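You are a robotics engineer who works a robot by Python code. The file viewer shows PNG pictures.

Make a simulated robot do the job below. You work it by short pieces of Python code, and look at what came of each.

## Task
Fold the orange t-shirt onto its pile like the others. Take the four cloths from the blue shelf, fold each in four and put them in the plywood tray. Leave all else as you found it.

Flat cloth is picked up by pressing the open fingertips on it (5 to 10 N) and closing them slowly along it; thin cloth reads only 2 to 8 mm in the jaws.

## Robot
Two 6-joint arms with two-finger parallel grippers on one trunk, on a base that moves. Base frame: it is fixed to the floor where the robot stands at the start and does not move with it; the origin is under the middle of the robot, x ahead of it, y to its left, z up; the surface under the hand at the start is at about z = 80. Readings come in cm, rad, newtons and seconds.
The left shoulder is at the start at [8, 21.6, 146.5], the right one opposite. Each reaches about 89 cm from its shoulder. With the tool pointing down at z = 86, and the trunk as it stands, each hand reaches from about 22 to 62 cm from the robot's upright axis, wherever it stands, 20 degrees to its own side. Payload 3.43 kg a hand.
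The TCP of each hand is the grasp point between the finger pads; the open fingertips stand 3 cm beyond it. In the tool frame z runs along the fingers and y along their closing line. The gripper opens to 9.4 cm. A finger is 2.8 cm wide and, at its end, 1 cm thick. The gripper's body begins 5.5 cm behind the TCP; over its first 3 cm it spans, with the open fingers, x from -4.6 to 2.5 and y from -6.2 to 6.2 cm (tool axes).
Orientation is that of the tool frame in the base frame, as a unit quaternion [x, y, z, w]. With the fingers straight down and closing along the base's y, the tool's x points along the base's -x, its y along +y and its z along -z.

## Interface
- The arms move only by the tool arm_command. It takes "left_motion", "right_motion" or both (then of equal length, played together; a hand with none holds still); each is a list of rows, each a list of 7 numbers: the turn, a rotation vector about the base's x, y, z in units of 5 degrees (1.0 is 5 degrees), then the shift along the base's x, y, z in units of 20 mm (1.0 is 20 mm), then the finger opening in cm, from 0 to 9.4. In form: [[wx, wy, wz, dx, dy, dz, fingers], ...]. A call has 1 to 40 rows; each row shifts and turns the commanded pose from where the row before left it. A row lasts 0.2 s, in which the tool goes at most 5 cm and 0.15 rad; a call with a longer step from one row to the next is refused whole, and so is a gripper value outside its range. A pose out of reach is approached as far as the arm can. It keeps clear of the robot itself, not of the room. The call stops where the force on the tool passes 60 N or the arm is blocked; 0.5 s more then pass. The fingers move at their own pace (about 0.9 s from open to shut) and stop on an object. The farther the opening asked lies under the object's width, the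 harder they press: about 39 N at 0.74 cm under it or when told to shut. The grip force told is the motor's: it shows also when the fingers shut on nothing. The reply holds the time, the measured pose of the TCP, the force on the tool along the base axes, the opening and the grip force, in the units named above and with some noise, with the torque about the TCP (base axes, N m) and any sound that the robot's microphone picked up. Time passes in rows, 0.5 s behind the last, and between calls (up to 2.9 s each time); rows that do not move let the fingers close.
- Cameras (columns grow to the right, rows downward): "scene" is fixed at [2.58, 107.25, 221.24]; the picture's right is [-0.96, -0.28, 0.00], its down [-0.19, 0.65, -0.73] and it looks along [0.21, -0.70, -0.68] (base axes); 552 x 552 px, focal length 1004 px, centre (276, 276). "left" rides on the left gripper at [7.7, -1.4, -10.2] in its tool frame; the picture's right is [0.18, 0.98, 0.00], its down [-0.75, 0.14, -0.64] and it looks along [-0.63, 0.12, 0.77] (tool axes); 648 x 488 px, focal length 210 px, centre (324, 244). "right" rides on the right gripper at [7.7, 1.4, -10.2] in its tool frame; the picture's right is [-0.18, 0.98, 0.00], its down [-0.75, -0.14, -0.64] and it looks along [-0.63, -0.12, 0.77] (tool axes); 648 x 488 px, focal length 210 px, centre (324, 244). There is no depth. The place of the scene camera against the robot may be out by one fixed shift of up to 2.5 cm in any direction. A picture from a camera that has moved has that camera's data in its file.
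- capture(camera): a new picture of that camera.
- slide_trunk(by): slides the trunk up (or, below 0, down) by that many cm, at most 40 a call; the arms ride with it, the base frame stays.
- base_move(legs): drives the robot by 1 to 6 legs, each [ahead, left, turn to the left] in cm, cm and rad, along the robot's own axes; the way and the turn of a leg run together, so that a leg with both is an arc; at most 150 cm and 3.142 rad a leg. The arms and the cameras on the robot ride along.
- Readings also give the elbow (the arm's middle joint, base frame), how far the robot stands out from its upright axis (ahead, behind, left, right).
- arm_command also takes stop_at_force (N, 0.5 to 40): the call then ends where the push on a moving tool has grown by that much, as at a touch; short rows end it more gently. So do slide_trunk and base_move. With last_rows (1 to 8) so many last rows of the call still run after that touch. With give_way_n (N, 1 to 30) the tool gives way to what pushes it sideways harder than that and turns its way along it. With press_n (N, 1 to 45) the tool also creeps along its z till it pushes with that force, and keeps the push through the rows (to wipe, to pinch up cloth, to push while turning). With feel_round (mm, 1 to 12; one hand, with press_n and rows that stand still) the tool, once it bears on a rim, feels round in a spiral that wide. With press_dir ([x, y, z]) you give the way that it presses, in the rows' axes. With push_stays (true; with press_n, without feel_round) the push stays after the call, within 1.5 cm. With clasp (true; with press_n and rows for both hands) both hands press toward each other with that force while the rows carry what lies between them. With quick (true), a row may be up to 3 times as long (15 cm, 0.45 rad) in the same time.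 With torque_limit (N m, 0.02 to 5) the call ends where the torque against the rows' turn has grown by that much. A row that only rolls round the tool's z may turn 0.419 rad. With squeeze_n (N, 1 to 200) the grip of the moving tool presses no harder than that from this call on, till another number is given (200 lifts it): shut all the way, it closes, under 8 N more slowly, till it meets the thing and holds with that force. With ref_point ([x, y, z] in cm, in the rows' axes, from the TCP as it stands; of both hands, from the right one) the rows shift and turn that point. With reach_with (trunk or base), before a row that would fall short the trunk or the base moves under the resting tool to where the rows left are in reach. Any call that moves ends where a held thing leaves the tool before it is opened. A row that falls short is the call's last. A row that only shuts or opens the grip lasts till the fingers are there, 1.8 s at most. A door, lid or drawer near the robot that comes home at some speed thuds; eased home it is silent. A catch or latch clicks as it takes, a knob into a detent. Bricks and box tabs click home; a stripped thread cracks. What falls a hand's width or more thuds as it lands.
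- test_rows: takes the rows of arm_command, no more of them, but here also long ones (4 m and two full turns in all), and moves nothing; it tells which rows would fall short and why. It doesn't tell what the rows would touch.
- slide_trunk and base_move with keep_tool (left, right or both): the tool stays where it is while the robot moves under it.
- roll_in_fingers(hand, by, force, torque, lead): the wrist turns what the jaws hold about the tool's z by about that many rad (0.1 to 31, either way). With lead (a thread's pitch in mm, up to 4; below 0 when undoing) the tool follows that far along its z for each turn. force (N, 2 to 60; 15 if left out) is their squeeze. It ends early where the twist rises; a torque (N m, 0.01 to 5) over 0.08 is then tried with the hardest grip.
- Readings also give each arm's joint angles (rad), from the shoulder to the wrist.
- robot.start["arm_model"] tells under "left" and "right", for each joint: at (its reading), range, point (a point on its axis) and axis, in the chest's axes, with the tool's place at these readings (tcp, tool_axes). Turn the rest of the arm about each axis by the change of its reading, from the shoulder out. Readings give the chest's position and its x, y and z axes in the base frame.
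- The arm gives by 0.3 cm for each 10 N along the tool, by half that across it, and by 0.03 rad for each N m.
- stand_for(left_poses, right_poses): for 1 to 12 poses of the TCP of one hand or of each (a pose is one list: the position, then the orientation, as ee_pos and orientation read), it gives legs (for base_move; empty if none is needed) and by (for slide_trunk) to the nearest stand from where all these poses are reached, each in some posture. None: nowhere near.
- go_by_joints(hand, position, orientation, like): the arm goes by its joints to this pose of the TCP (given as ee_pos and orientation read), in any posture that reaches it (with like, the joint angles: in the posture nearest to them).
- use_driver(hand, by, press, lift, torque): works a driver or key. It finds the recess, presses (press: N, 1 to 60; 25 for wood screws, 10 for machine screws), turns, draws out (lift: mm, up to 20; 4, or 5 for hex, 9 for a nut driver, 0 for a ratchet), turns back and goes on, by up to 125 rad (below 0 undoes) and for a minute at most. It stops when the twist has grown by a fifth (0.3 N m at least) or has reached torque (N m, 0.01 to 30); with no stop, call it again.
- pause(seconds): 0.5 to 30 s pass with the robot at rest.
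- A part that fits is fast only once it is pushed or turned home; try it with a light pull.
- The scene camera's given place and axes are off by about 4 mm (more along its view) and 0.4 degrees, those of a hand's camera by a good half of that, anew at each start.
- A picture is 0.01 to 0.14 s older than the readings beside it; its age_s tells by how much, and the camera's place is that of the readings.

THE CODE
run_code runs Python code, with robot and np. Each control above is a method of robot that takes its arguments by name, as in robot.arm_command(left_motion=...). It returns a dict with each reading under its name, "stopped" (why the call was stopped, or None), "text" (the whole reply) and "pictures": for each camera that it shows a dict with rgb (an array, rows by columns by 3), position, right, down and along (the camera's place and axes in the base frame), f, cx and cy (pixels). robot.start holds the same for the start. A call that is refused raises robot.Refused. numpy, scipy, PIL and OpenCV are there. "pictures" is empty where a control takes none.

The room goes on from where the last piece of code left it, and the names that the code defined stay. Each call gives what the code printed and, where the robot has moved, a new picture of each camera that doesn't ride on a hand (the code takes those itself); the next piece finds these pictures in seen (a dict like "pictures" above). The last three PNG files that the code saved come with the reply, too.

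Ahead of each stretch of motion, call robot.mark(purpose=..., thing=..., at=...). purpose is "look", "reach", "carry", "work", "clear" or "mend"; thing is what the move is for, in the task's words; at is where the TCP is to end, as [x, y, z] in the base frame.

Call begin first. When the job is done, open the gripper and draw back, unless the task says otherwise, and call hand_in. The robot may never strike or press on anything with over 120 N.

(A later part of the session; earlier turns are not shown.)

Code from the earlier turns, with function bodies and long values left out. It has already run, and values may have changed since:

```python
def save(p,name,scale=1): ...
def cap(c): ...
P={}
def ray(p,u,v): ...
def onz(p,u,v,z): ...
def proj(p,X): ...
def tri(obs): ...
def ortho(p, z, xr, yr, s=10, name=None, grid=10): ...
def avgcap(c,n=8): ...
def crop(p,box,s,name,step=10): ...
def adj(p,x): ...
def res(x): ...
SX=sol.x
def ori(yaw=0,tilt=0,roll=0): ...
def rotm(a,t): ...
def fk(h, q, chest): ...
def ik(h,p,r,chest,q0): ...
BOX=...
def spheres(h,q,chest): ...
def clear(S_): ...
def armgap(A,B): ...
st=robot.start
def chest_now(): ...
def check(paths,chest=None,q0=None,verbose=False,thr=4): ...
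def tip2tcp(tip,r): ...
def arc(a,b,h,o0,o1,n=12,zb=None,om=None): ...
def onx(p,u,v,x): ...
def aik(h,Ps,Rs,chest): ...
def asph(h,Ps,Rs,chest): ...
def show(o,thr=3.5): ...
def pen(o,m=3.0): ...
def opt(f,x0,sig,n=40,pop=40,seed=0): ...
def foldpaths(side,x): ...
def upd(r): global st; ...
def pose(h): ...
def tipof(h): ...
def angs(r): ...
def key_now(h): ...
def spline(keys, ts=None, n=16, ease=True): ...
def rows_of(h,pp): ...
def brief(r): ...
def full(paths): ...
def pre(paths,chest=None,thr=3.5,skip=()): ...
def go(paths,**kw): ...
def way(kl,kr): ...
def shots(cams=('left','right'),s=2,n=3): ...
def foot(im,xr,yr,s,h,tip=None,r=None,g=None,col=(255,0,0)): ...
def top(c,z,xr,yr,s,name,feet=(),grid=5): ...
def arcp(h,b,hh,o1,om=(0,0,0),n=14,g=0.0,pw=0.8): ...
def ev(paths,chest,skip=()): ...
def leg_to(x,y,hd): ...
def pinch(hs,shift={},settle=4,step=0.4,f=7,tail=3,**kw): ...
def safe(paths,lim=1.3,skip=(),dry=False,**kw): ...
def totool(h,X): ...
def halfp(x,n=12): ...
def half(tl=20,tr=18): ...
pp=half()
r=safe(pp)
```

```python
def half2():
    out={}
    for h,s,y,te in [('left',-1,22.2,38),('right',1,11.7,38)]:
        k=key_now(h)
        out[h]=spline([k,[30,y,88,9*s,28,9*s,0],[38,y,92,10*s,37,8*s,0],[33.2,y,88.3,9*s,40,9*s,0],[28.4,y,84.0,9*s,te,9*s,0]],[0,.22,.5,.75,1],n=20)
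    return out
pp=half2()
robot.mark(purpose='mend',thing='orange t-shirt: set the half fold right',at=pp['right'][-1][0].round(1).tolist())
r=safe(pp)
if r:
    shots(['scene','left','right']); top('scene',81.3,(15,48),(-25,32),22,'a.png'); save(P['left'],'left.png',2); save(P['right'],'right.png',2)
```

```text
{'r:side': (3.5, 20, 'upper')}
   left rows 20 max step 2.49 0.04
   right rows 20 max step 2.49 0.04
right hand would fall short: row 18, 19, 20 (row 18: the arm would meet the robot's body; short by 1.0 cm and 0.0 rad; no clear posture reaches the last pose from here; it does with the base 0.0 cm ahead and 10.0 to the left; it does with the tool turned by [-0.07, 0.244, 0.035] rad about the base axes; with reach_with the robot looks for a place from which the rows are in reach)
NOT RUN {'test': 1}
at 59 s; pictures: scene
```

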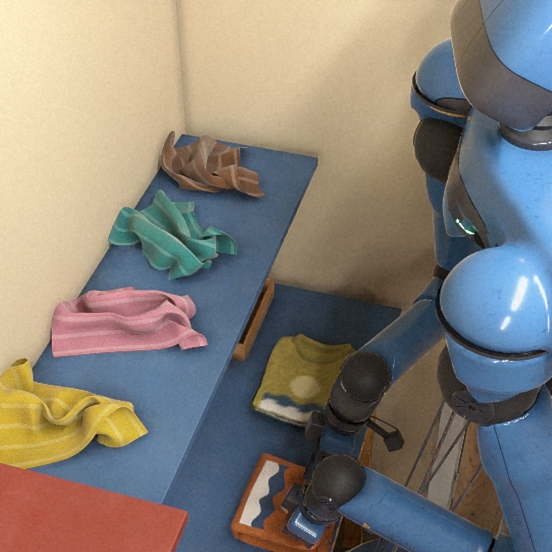

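```python
def half2():
    out={}
    for h,s,y,te in [('left',-1,22.2,26),('right',1,11.7,26)]:
        k=key_now(h)
        out[h]=spline([k,[30,y,88,9*s,28,9*s,0],[38,y,92,10*s,37,8*s,0],[33.2,y,88.3,9*s,33,9*s,0],[28.5,y,83.6,9*s,te,9*s,0]],[0,.22,.5,.75,1],n=20)
    return out
pp=half2()
r=safe(pp)
if r:
    shots(['scene','left','right']); top('scene',81.3,(15,48),(-25,32),22,'a.png'); save(P['left'],'left.png',2); save(P['right'],'right.png',2)
```

```text
{}
   left rows 20 max step 2.47 0.045
   right rows 20 max step 2.48 0.045
t 63.1 stopped: None chest [ -0.98   7.08 136.02   0.25]
  left tip [28.47 22.2  83.63] ang [-8.9 25.9 -8.9] F [1.3, -1.3, 2.7] gap 0.36 grip 27.5
  right tip [28.47 11.68 83.63] ang [ 8.5 26.3  9.5] F [1.1, 1.4, -1.2] gap 0.42 grip 29.6
  >> left joints allow a turn about the tool's z of: [2.967, -2.967]
  >> right joints allow a turn about the tool's z of: [1.92, -4.014]
at 63 s; pictures: scene, a.png, left.png, right.png
```

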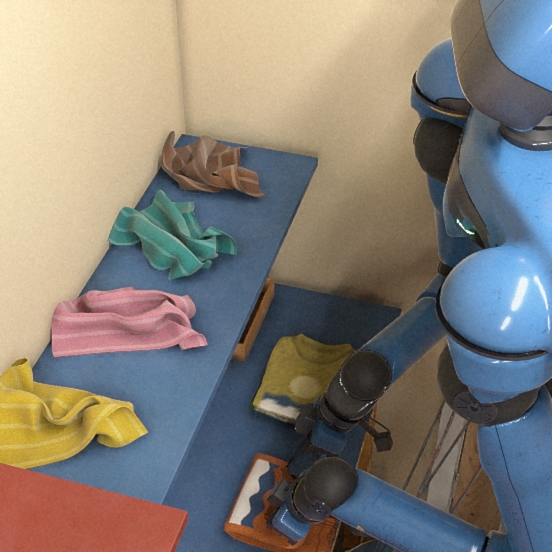

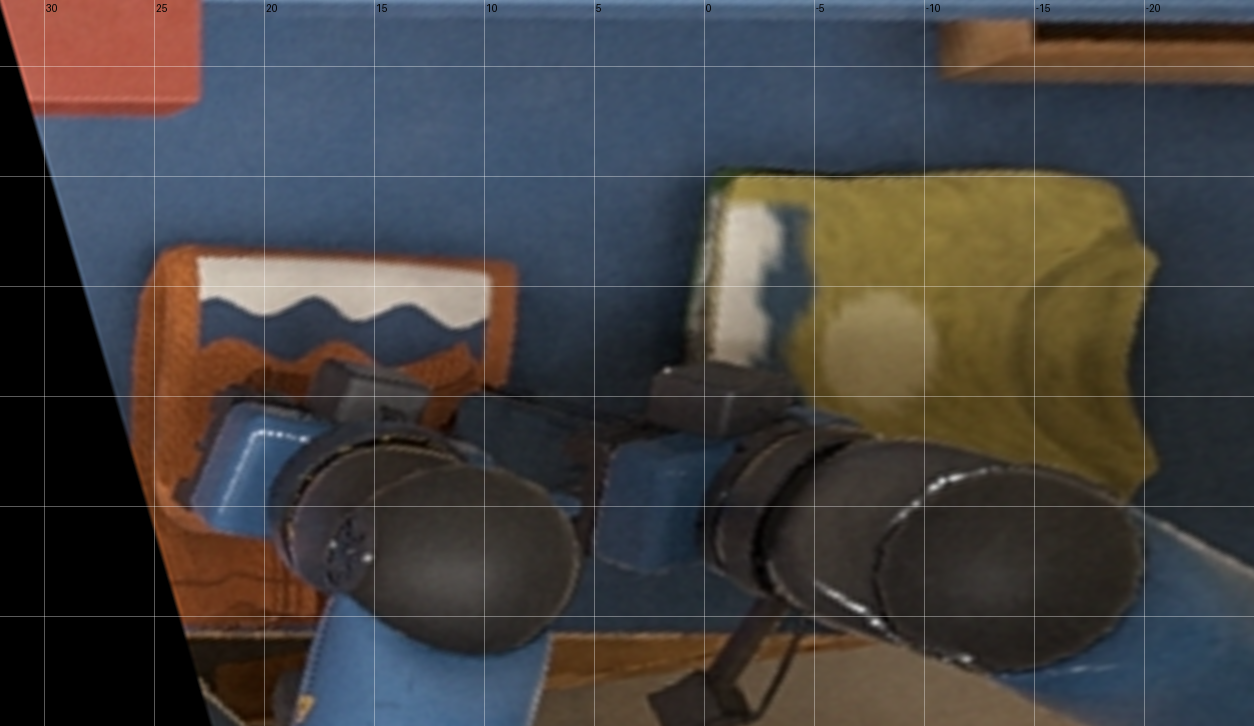

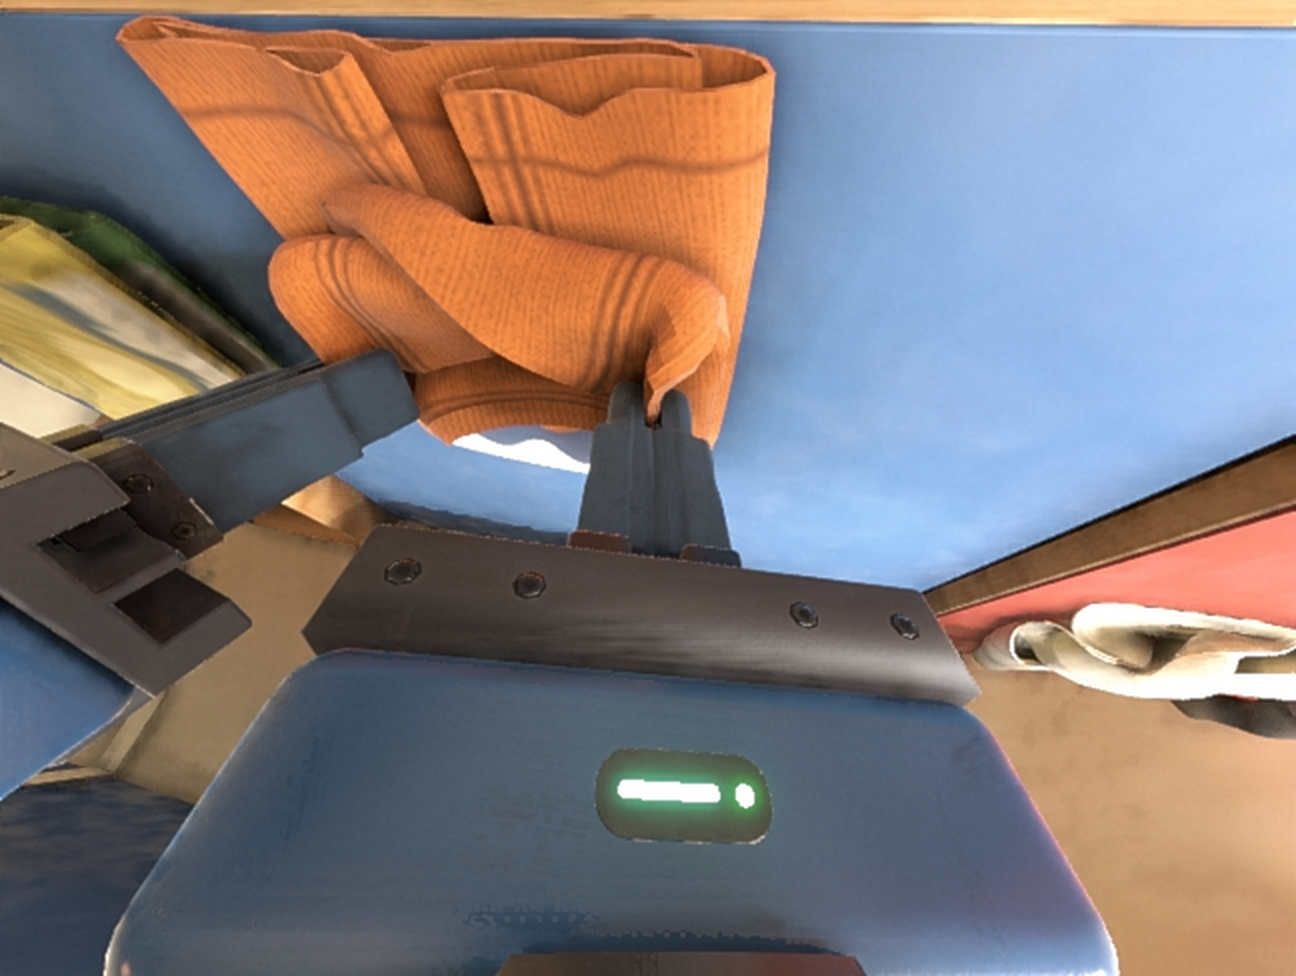

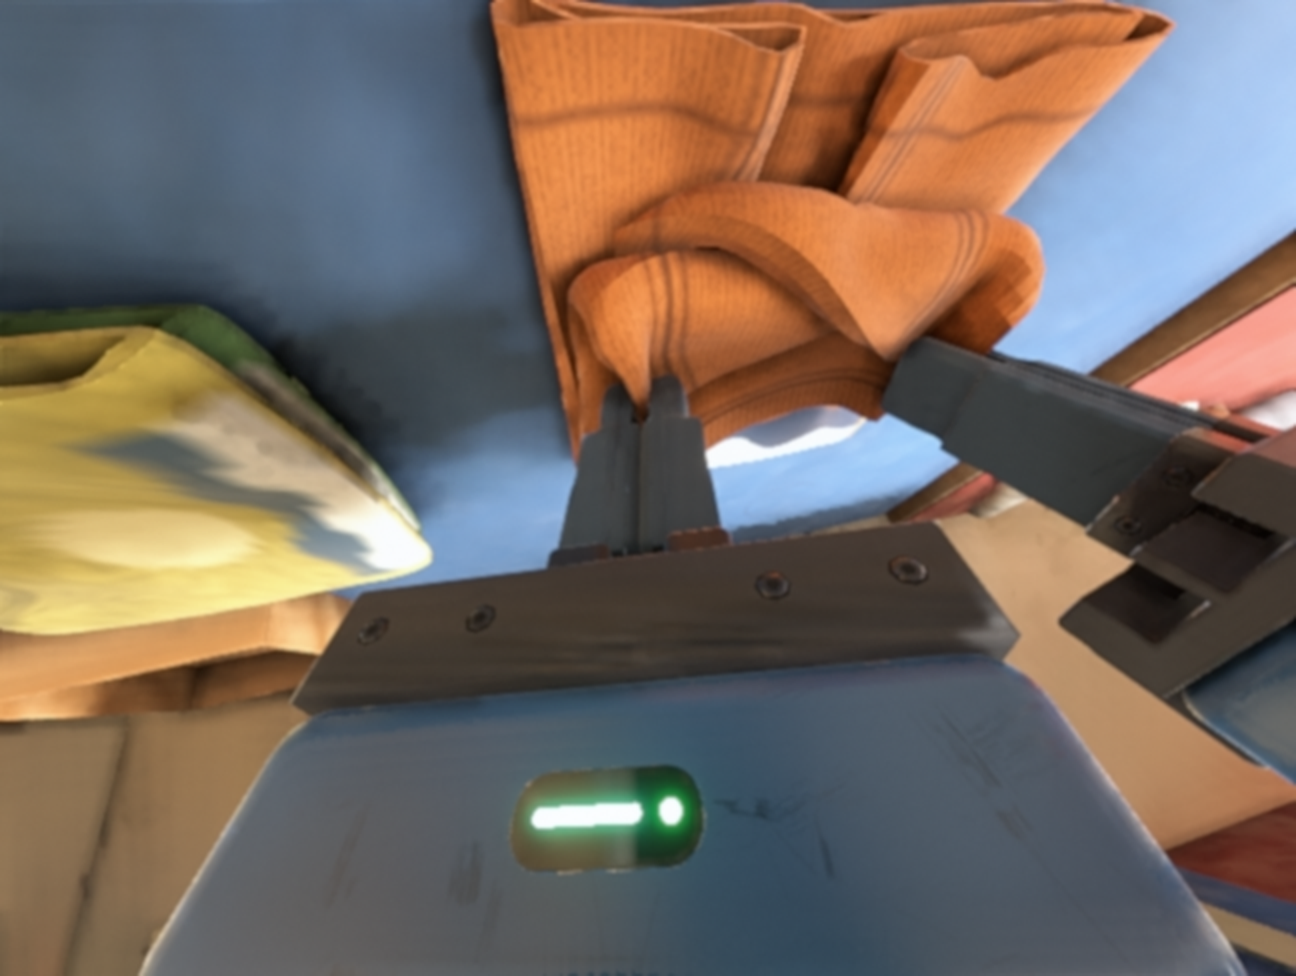

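```python
SC=adj(avgcap('scene',16),SX)
crop(SC,(0,345,160,480),8,'a.png'); crop(SC,(40,270,220,370),8,'b.png'); crop(SC,(100,120,275,290),7,'c.png')
```

```text
at 63 s; pictures: a.png, b.png, c.png
```

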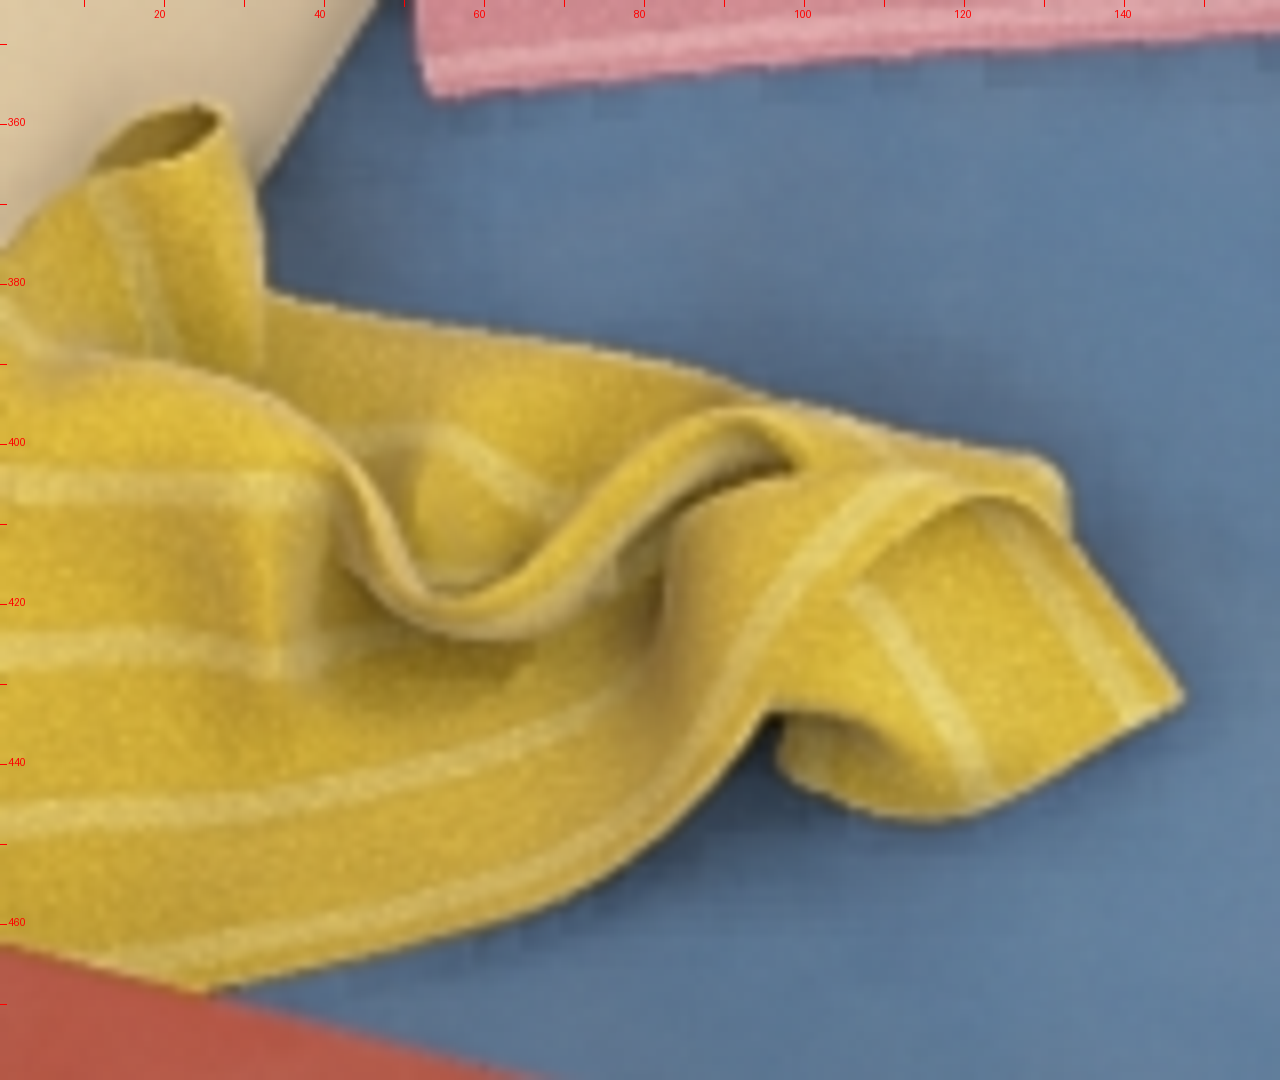

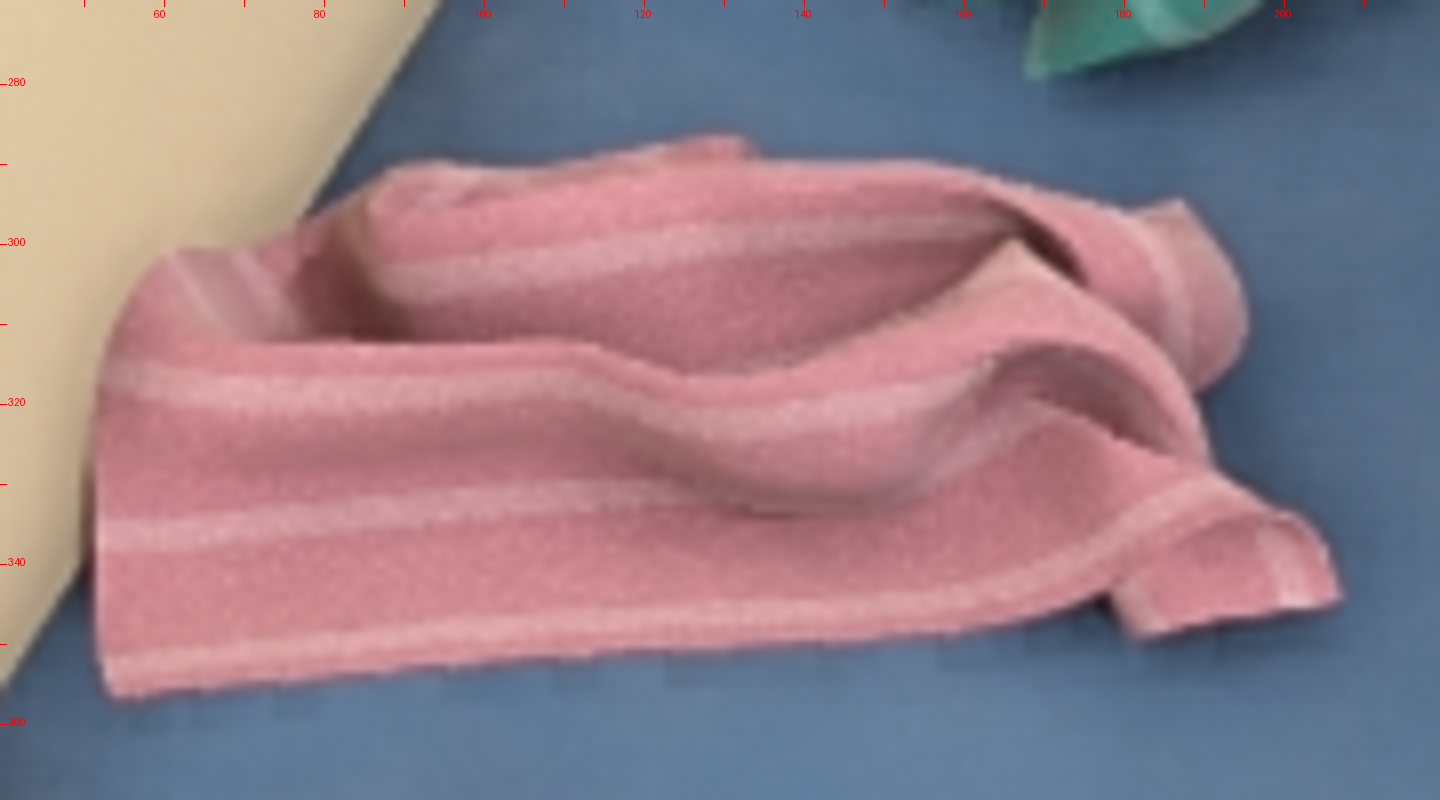

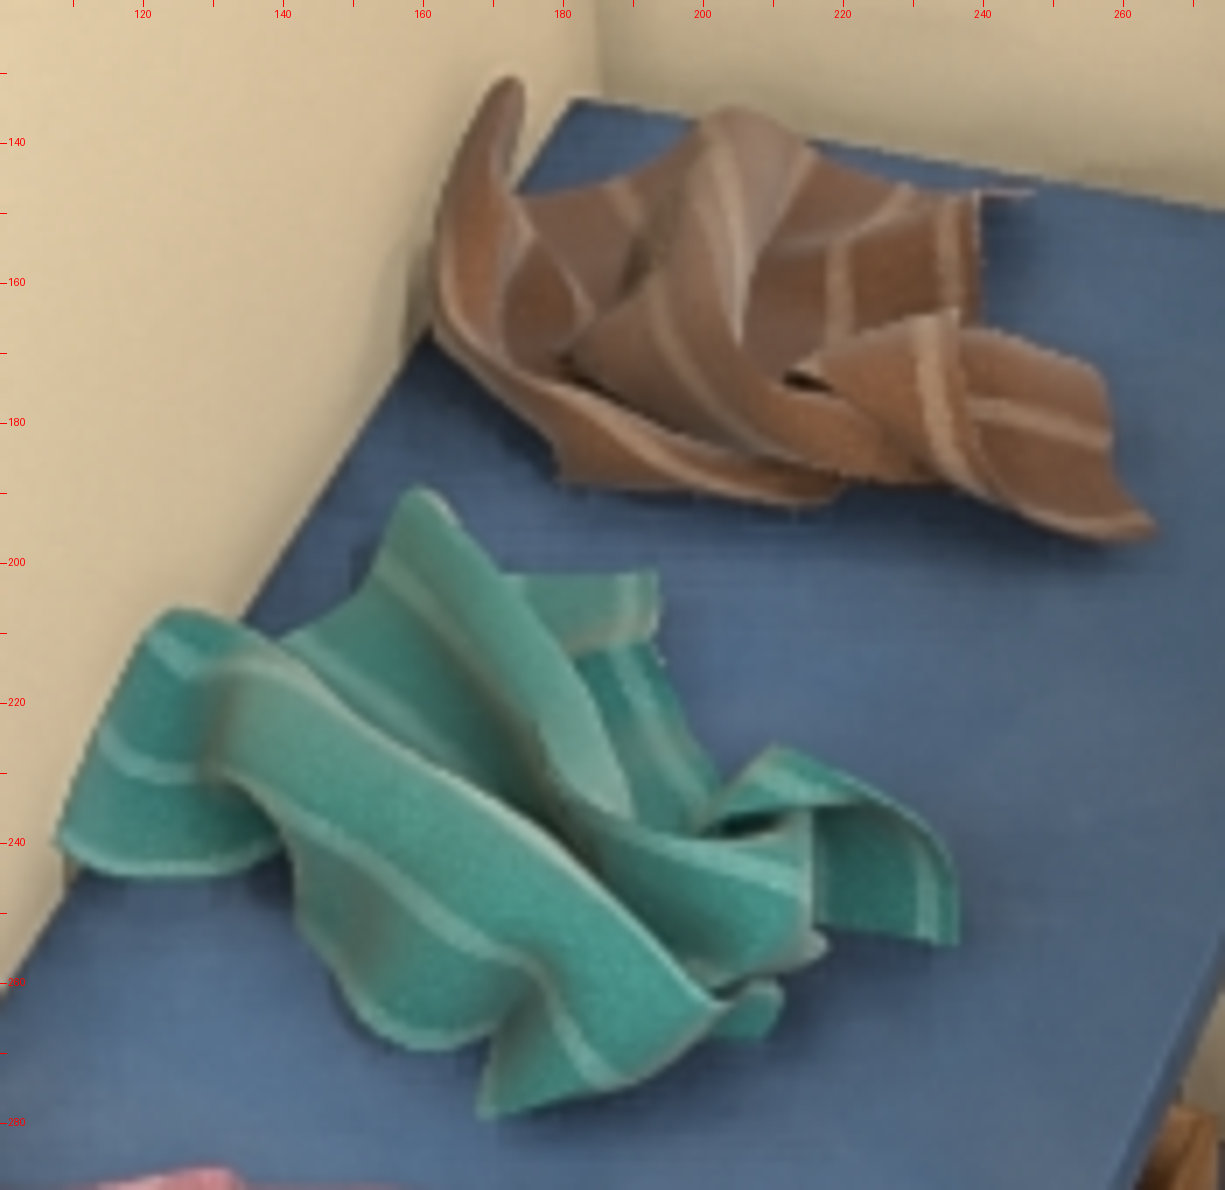

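```python
def xfer(x,n=24):
    t1,r1,t2,r2=x
    return spline([[34.6,17,81,-90,0,-10,0],[31,17,88,-85,0,12,0],[27,14,98,-65,t1*0.4,r1*0.3+14,0],[29,0,104,-30,t1,r1*0.5+10,0],[31,-17,103,0,t1,r1,0],[31,-10,95,0,t2,r2,0],[31,-1,85,0,5,0,0]],[0,.12,.27,.45,.65,.82,1],n=n,ease=False)
nom=np.array([20,0,10,0]); w=np.array([20,20,15,15])
for ch in [(-1,7,150,0.25),(-6,7,146,0.05),(-8,7,146,0.0),(-8,7,150,0.0),(-10,8,146,0.0),(-8,8,142,0.0)]:
    f=lambda x: pen(ev({'right':xfer(x)},ch))+(((x-nom)/w)**2).sum()
    b=opt(f,nom,w*0.7,n=15,pop=25); print(np.round(ch,2),round(b[0],1),b[1].round(0)); show(ev({'right':xfer(b[1])},ch))
```

```text
[ -1.     7.   150.     0.25] 11.4 [ 10. -16.  10.  -4.]
{'r:joint': (0.3, 10, 'j6'), 'r:dq': (3.2, 12, ''), 'r:shelf': (2.0, 0, 'fore'), 'r:trunk': (1.6, 16, 'upper')}
[-6.00e+00  7.00e+00  1.46e+02  5.00e-02] 4.7 [15.  3.  4. -2.]
{'r:joint': (1.2, 13, 'j4'), 'r:dq': (3.2, 12, ''), 'r:shelf': (2.0, 1, 'ball')}
[ -8.   7. 146.   0.] 2.2 [19.  6.  6.  2.]
{'r:joint': (2.1, 9, 'j6'), 'r:reach': (3.2, 0, ''), 'r:dq': (2.7, 0, ''), 'r:shelf': (2.0, 0, 'fore')}
[ -8.   7. 150.   0.] 24.3 [20. 20. 11.  0.]
{'r:reach': (0.6, 0, ''), 'r:dq': (-0.6, 0, ''), 'r:shelf': (0.9, 0, 'fore')}
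[-10.   8. 146.   0.] 2.9 [21.  8.  9. -3.]
{'r:joint': (2.8, 12, 'j4'), 'r:reach': (2.5, 0, ''), 'r:dq': (2.0, 0, ''), 'r:shelf': (1.9, 0, 'fore')}
[ -8.   8. 142.   0.] 10.4 [22.  9.  7. -5.]
{'r:joint': (0.0, 12, 'j4'), 'r:dq': (3.5, 12, ''), 'r:shelf': (1.9, 1, 'ball')}
at 63 s; pictures: none, as the robot has not moved
```

```python
robot.mark(purpose='clear',thing='orange t-shirt: let go of the shoulders',at=[27,11,96])
pp={h:spline([key_now(h),[*(tipof(h)+[0,0,0.2]),*angs(pose(h)[1]),2.2],[*(tipof(h)+[-0.8,0,1.5]),*angs(pose(h)[1]),2.4]],[0,.6,1],n=5,ease=False) for h in ['left','right']}
r=safe(pp)
if r:
    r=upd(robot.slide_trunk(by=10)); brief(r)
    shots(['left','right']); top('left',81.5,(15,45),(-5,35),30,'a.png')
```

```text
{}
   left rows 5 max step 1.0 0.0
   right rows 5 max step 1.0 0.0
t 69.9 stopped: None chest [ -0.95   7.07 136.02   0.25]
  left tip [27.68 22.17 85.1 ] ang [-8.9 25.8 -8.9] F [0.9, 0.1, -0.6] gap 2.46 grip 0.0
  right tip [27.71 11.64 85.09] ang [ 8.6 26.2  9.3] F [1.6, 0.7, -2.7] gap 2.52 grip 0.1
  >> left joints allow a turn about the tool's z of: [2.967, -2.967]
  >> right joints allow a turn about the tool's z of: [1.92, -4.014]
t 71.7 stopped: None chest [ -0.96   7.07 146.04   0.25]
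  left tip [27.68 22.21 95.06] ang [-8.9 25.8 -8.9] F [0.4, 0.6, 1.1] gap 2.46 grip 0.2
  right tip [27.71 11.66 95.02] ang [ 8.6 26.2  9.3] F [1.3, 0.2, -2.5] gap 2.52 grip 0.1
at 72 s; pictures: scene, left.png, right.png, a.png
```

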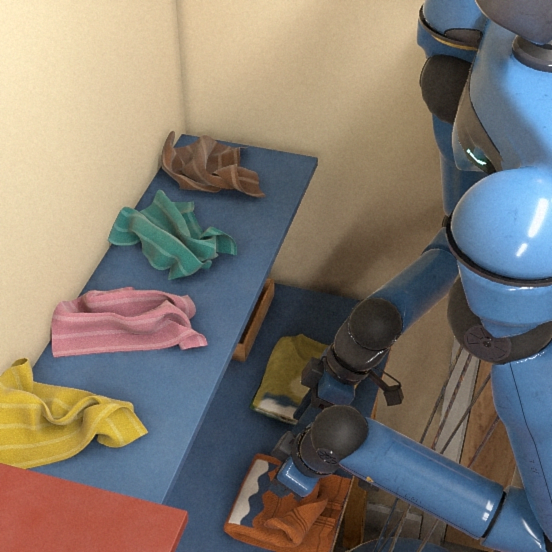

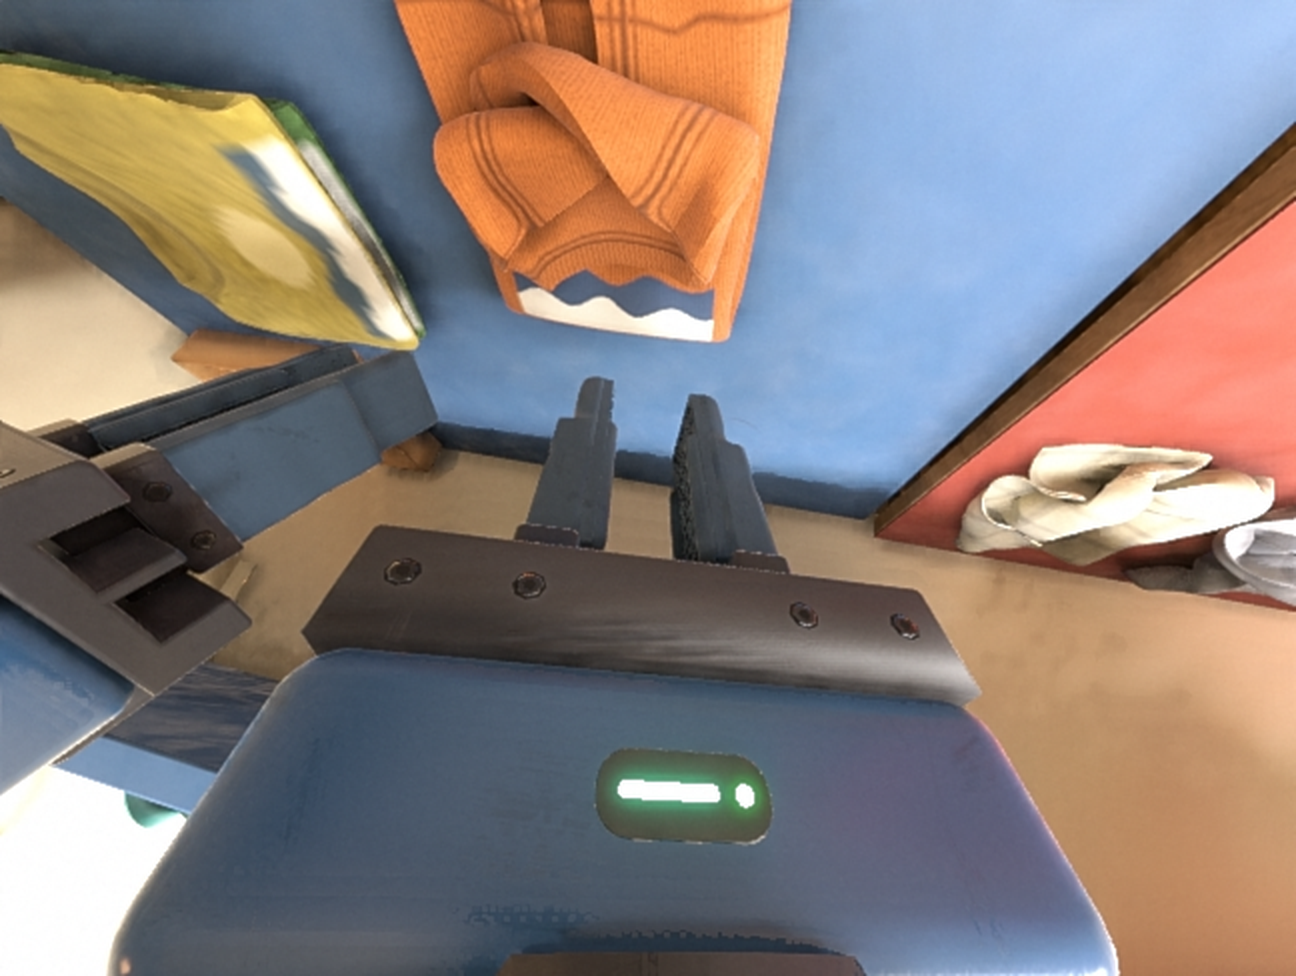

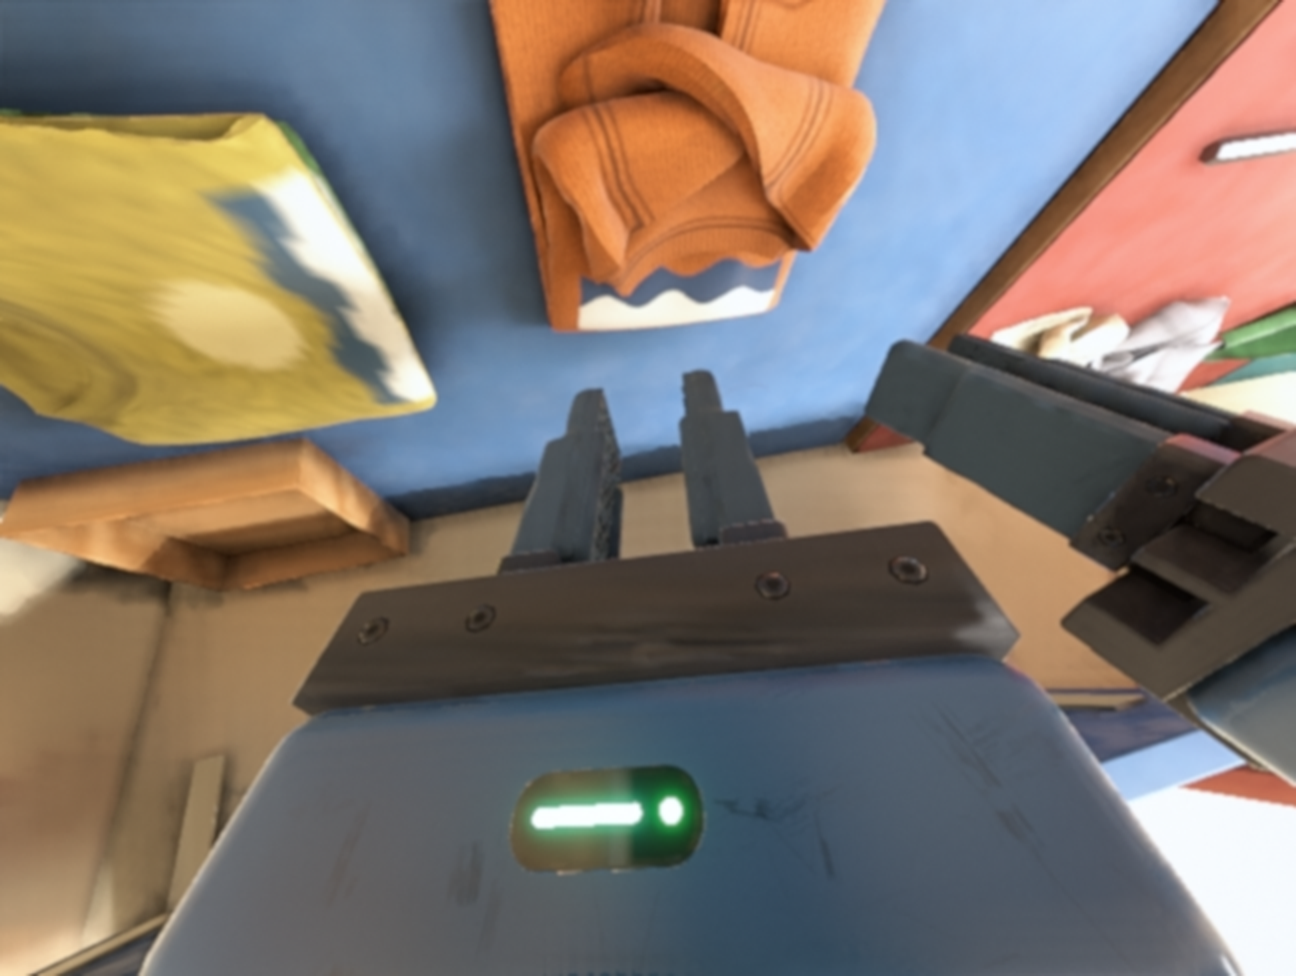

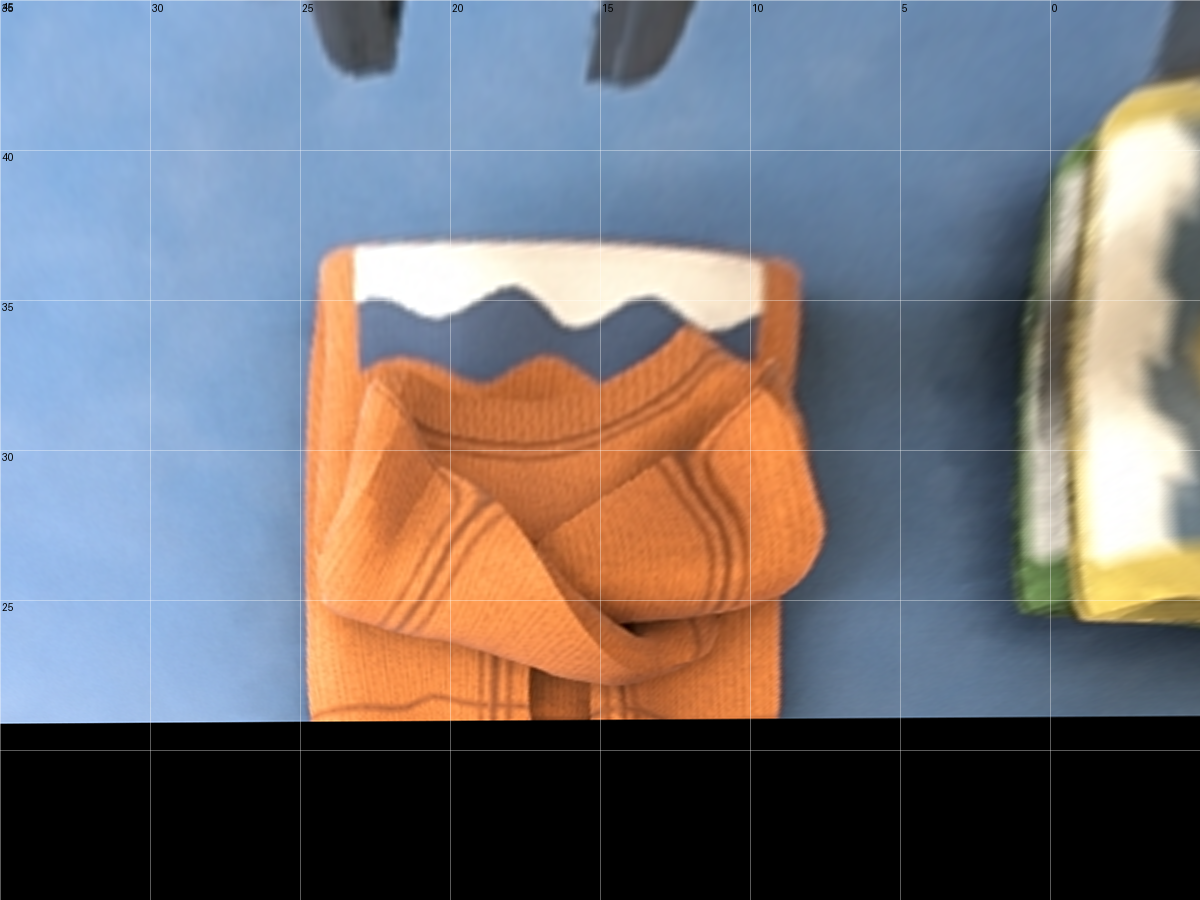

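```python
robot.mark(purpose='reach',thing='orange t-shirt: the fold of the packet',at=[36,17.3,86.5])
lg=leg_to(-8,7,0.0); print(lg)
r=upd(robot.base_move(legs=[lg])); brief(r); print(st['robot x, y, heading'])
kl,kr=key_now('left'),key_now('right')
pp={'left':spline([kl,[23,27,97,-10,18,-6,4],[24,38,98,-15,15,-5,5]],[0,.4,1],n=20),
    'right':spline([kr,[27,7,92,-30,12,3,3.6],[33.5,15.5,87,-75,2,-3,3.6],[35.6,17.3,84.2,-90,0,-7,3.6]],[0,.35,.75,1],n=20)}
r=safe(pp)
if r: shots(); top('right',81.5,(18,45),(2,32),36,'a.png',['right'])
```

```text
[-7.012576604200539, 0.8030995414541136, -0.24793766492009722]
t 73.6 stopped: None chest [ -8.18   7.03 146.04  -0.  ]
  left tip [23.36 14.65 95.13] ang [-23.1  25.8  -8.9] F [0.4, -0.1, 0.5] gap 2.46 grip 0.0
  right tip [20.78  4.41 95.11] ang [-5.7 26.3  9.4] F [0.8, -0.4, -1.4] gap 2.52 grip 0.0
[-7.95, 6.79, 0.002]
{'l:joint': (2.2, 20, 'j6'), 'r:shelf': (-1.9, 16, 'ball'), 'l:trunk': (-0.2, 12, 'upper')}
   left rows 20 max step 1.67 0.044
   right rows 20 max step 2.31 0.152
left hand would fall short: row 12, 13, 14, 15, 16, 17, 18, 19, 20 (row 12: the arm would meet the robot's body; short by 0.8 cm and 0.0 rad; no clear posture reaches the last pose from here; it does with the base 0.0 cm ahead and 10.0 to the left; it does with the tool turned by [0.227, 0.122, 0.035] rad about the base axes; with reach_with the robot looks for a place from which the rows are in reach)
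NOT RUN {'r:shelf': (np.float64(-1.8897550817203008), np.int64(16), 'ball'), 'l:trunk': (np.float64(-0.24320639939606448), np.int64(12), 'upper'), 'test': 1}
at 74 s; pictures: scene
```

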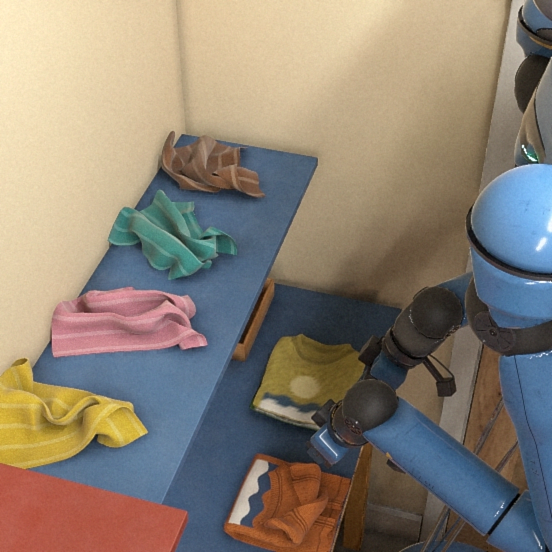

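```python
BOX['frame']=([-100,-100,0],[14,-33.0,300])
kl,kr=key_now('left'),key_now('right')
pp={'left':spline([kl,[27,26,96.5,-12,14,-6,4],[30,38,97,-12,10,-5,5]],[0,.4,1],n=20),
    'right':spline([kr,[26,7,91.5,-35,14,8,3.6],[32.5,14.5,86.8,-70,4,12,3.6],[35.7,17.3,84.2,-90,0,8,3.6]],[0,.35,.7,1],n=20)}
r=safe(pp)
if r: shots(); top('right',81.5,(18,45),(2,32),36,'a.png',['right'])
```

```text
{'l:joint': (1.6, 20, 'j6'), 'l:redshelf': (2.6, 20, 'wrist'), 'r:shelf': (2.2, 20, 'ball'), 'r:frame': (2.5, 0, 'upper')}
   left rows 20 max step 1.66 0.045
   right rows 20 max step 2.34 0.126
t 78.1 stopped: None chest [ -8.01   7.02 146.03  -0.  ]
  left tip [30.11 38.02 96.98] ang [-11.9   9.8  -5. ] F [0.7, -0.1, -0.1] gap 4.98 grip 0.0
  right tip [35.83 17.28 84.18] ang [-90.1  -0.2   7.9] F [-0.8, 0.0, -0.9] gap 3.42 grip 0.0
  >> left joints allow a turn about the tool's z of: [2.443, -3.491]
  >> right joints allow a turn about the tool's z of: [0.524, -5.236]
at 78 s; pictures: scene, left.png, right.png, a.png
```

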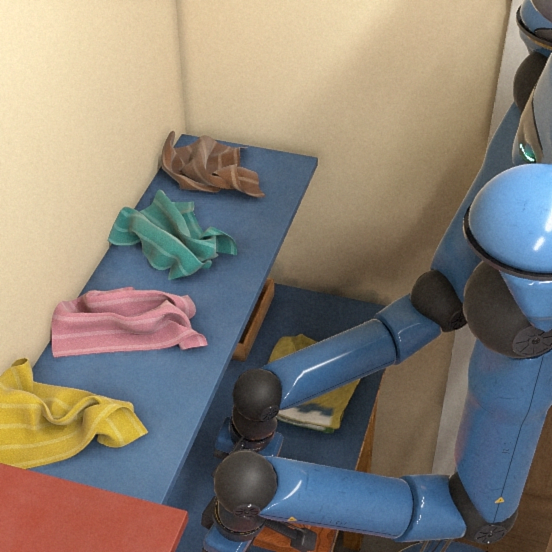

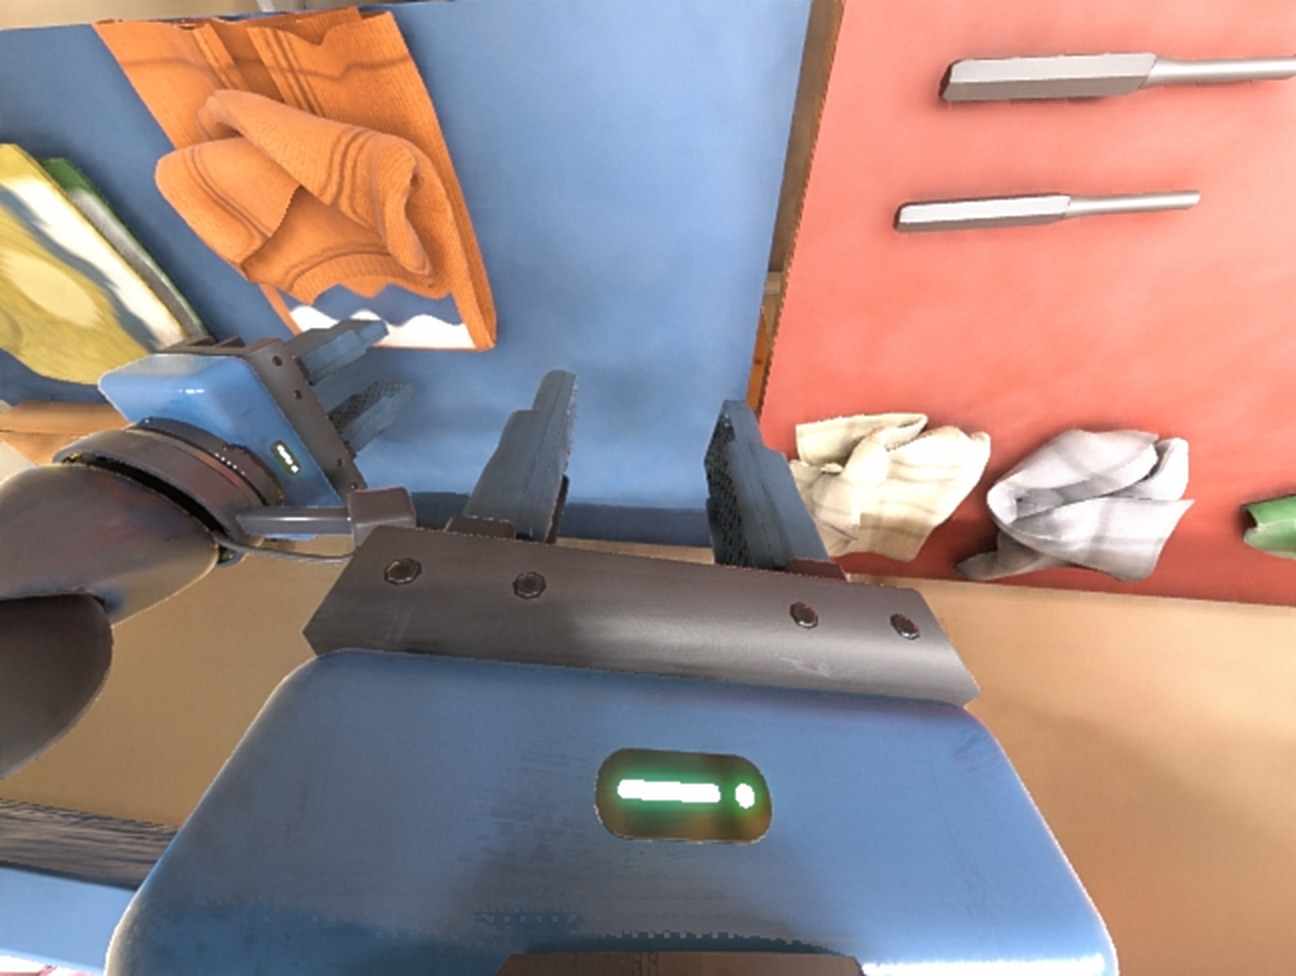

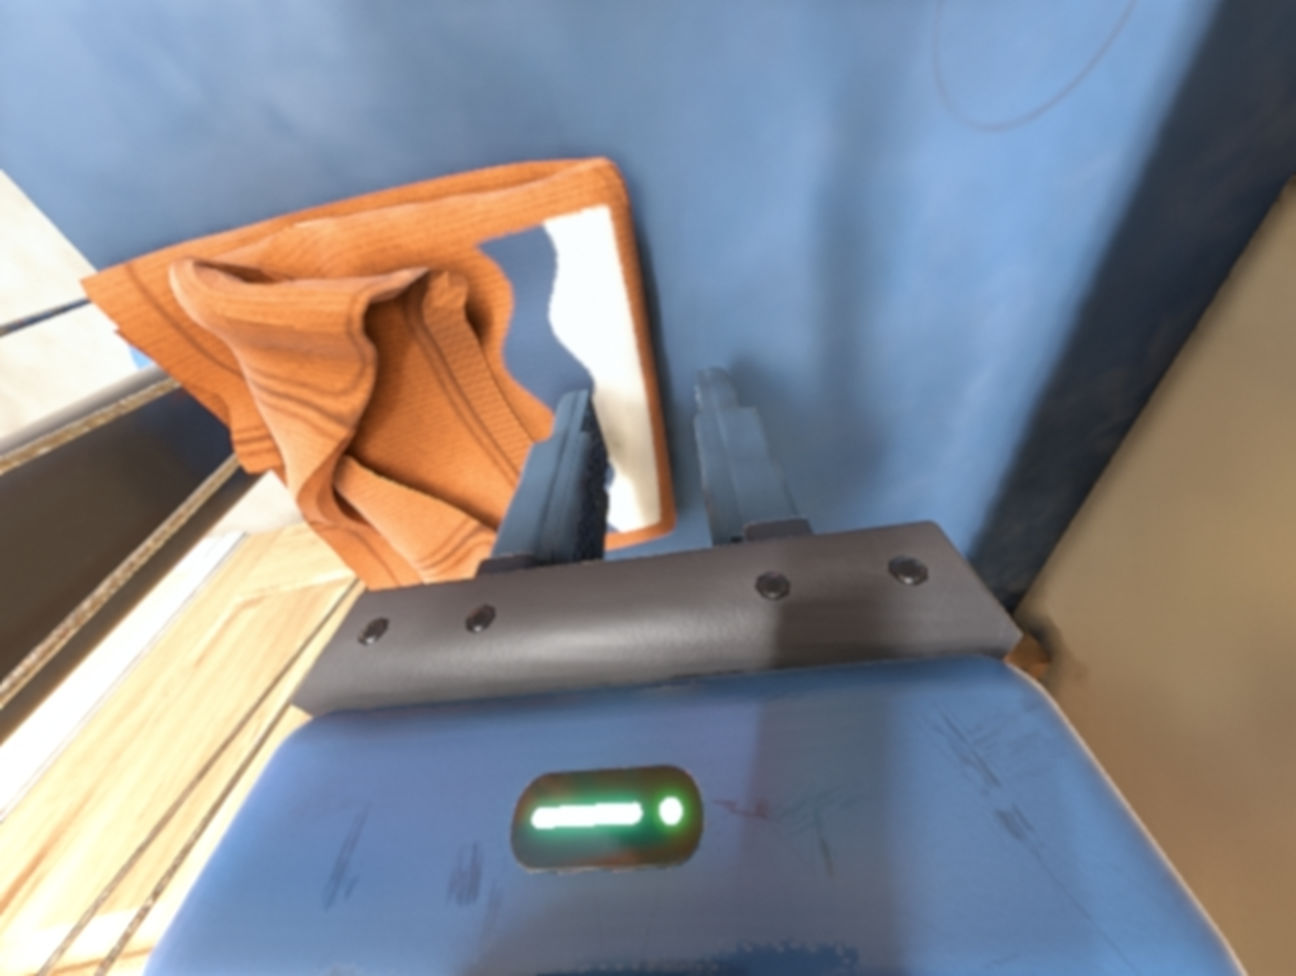

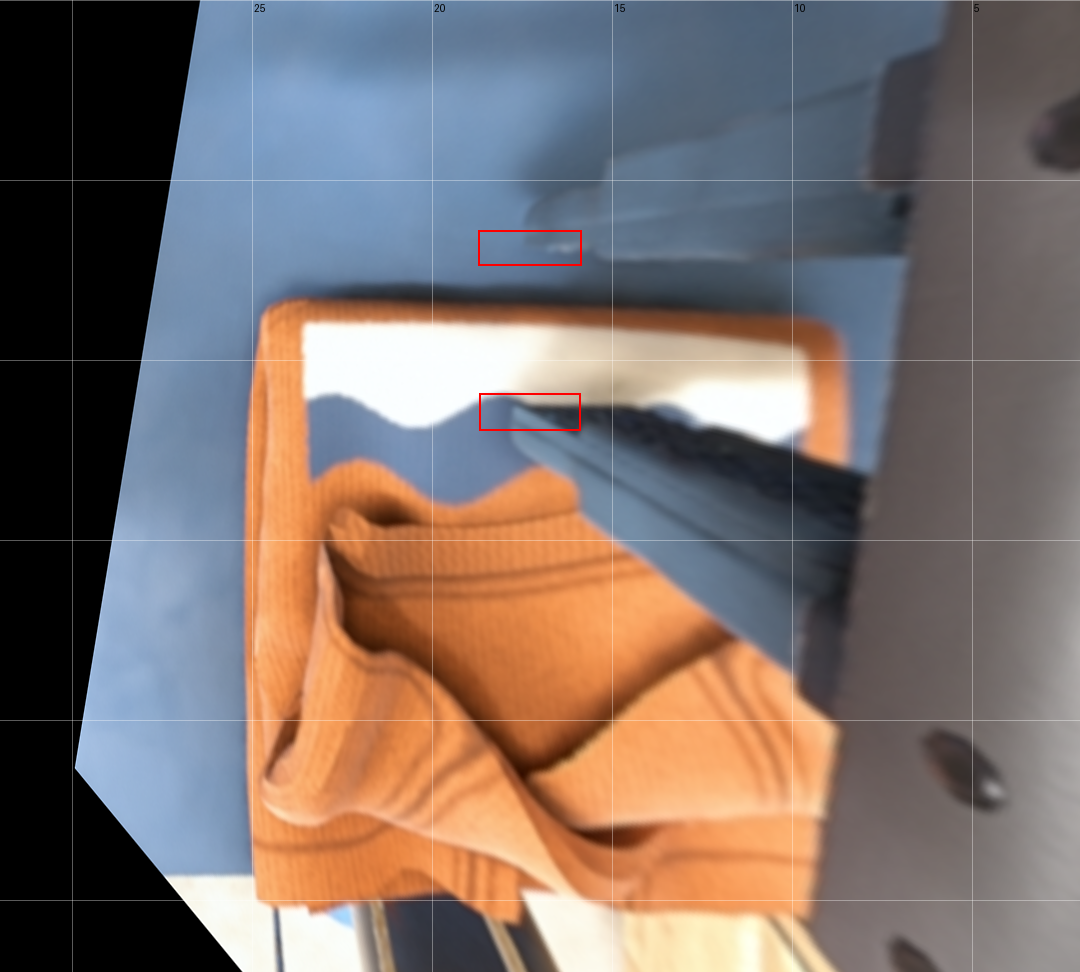

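```python
pp={'right':spline([key_now('right'),[35.3,16.9,82.6,-90,0,1,3.9],[35.15,16.9,80.95,-90,0,-9,3.9]],n=6)}
r=safe(pp)
if r: r=pinch(['right'],{'right':[-0.8,0,0]},press_dir=[0,0,-1],f=7,settle=5)
shots(); crop(P['left'],(30,0,280,220),5,'a.png')
```

```text
{'r:reach': (3.2, 6, ''), 'r:shelf': (1.6, 3, 'ball'), 'l:joint': (1.6, 0, 'j6'), 'l:redshelf': (2.5, 0, 'wrist')}
   right rows 6 max step 0.7 0.067
t 79.7 stopped: None chest [ -8.     7.03 146.03  -0.  ]
  left tip [30.1  38.01 96.97] ang [-11.9   9.8  -5. ] F [0.7, -0.1, -0.1] gap 4.98 grip 0.0
  right tip [35.12 16.9  80.93] ang [-89.7   0.2  -9. ] F [0.1, -0.7, 2.9] gap 3.81 grip 0.1
  >> right joints allow a turn about the tool's z of: [0.698, -5.236]
t 83.1 stopped: None chest [ -8.05   7.01 146.04  -0.  ]
  left tip [30.08 38.01 97.  ] ang [-11.9   9.8  -5. ] F [0.7, -0.1, 0.0] gap 4.98 grip 0.0
  right tip [34.55 17.02 80.61] ang [-90.   -0.3  -8.8] F [2.7, -1.6, 8.0] gap 0.84 grip 7.1
  >> right joints allow a turn about the tool's z of: [0.698, -5.236]
at 83 s; pictures: scene, left.png, right.png, a.png
```

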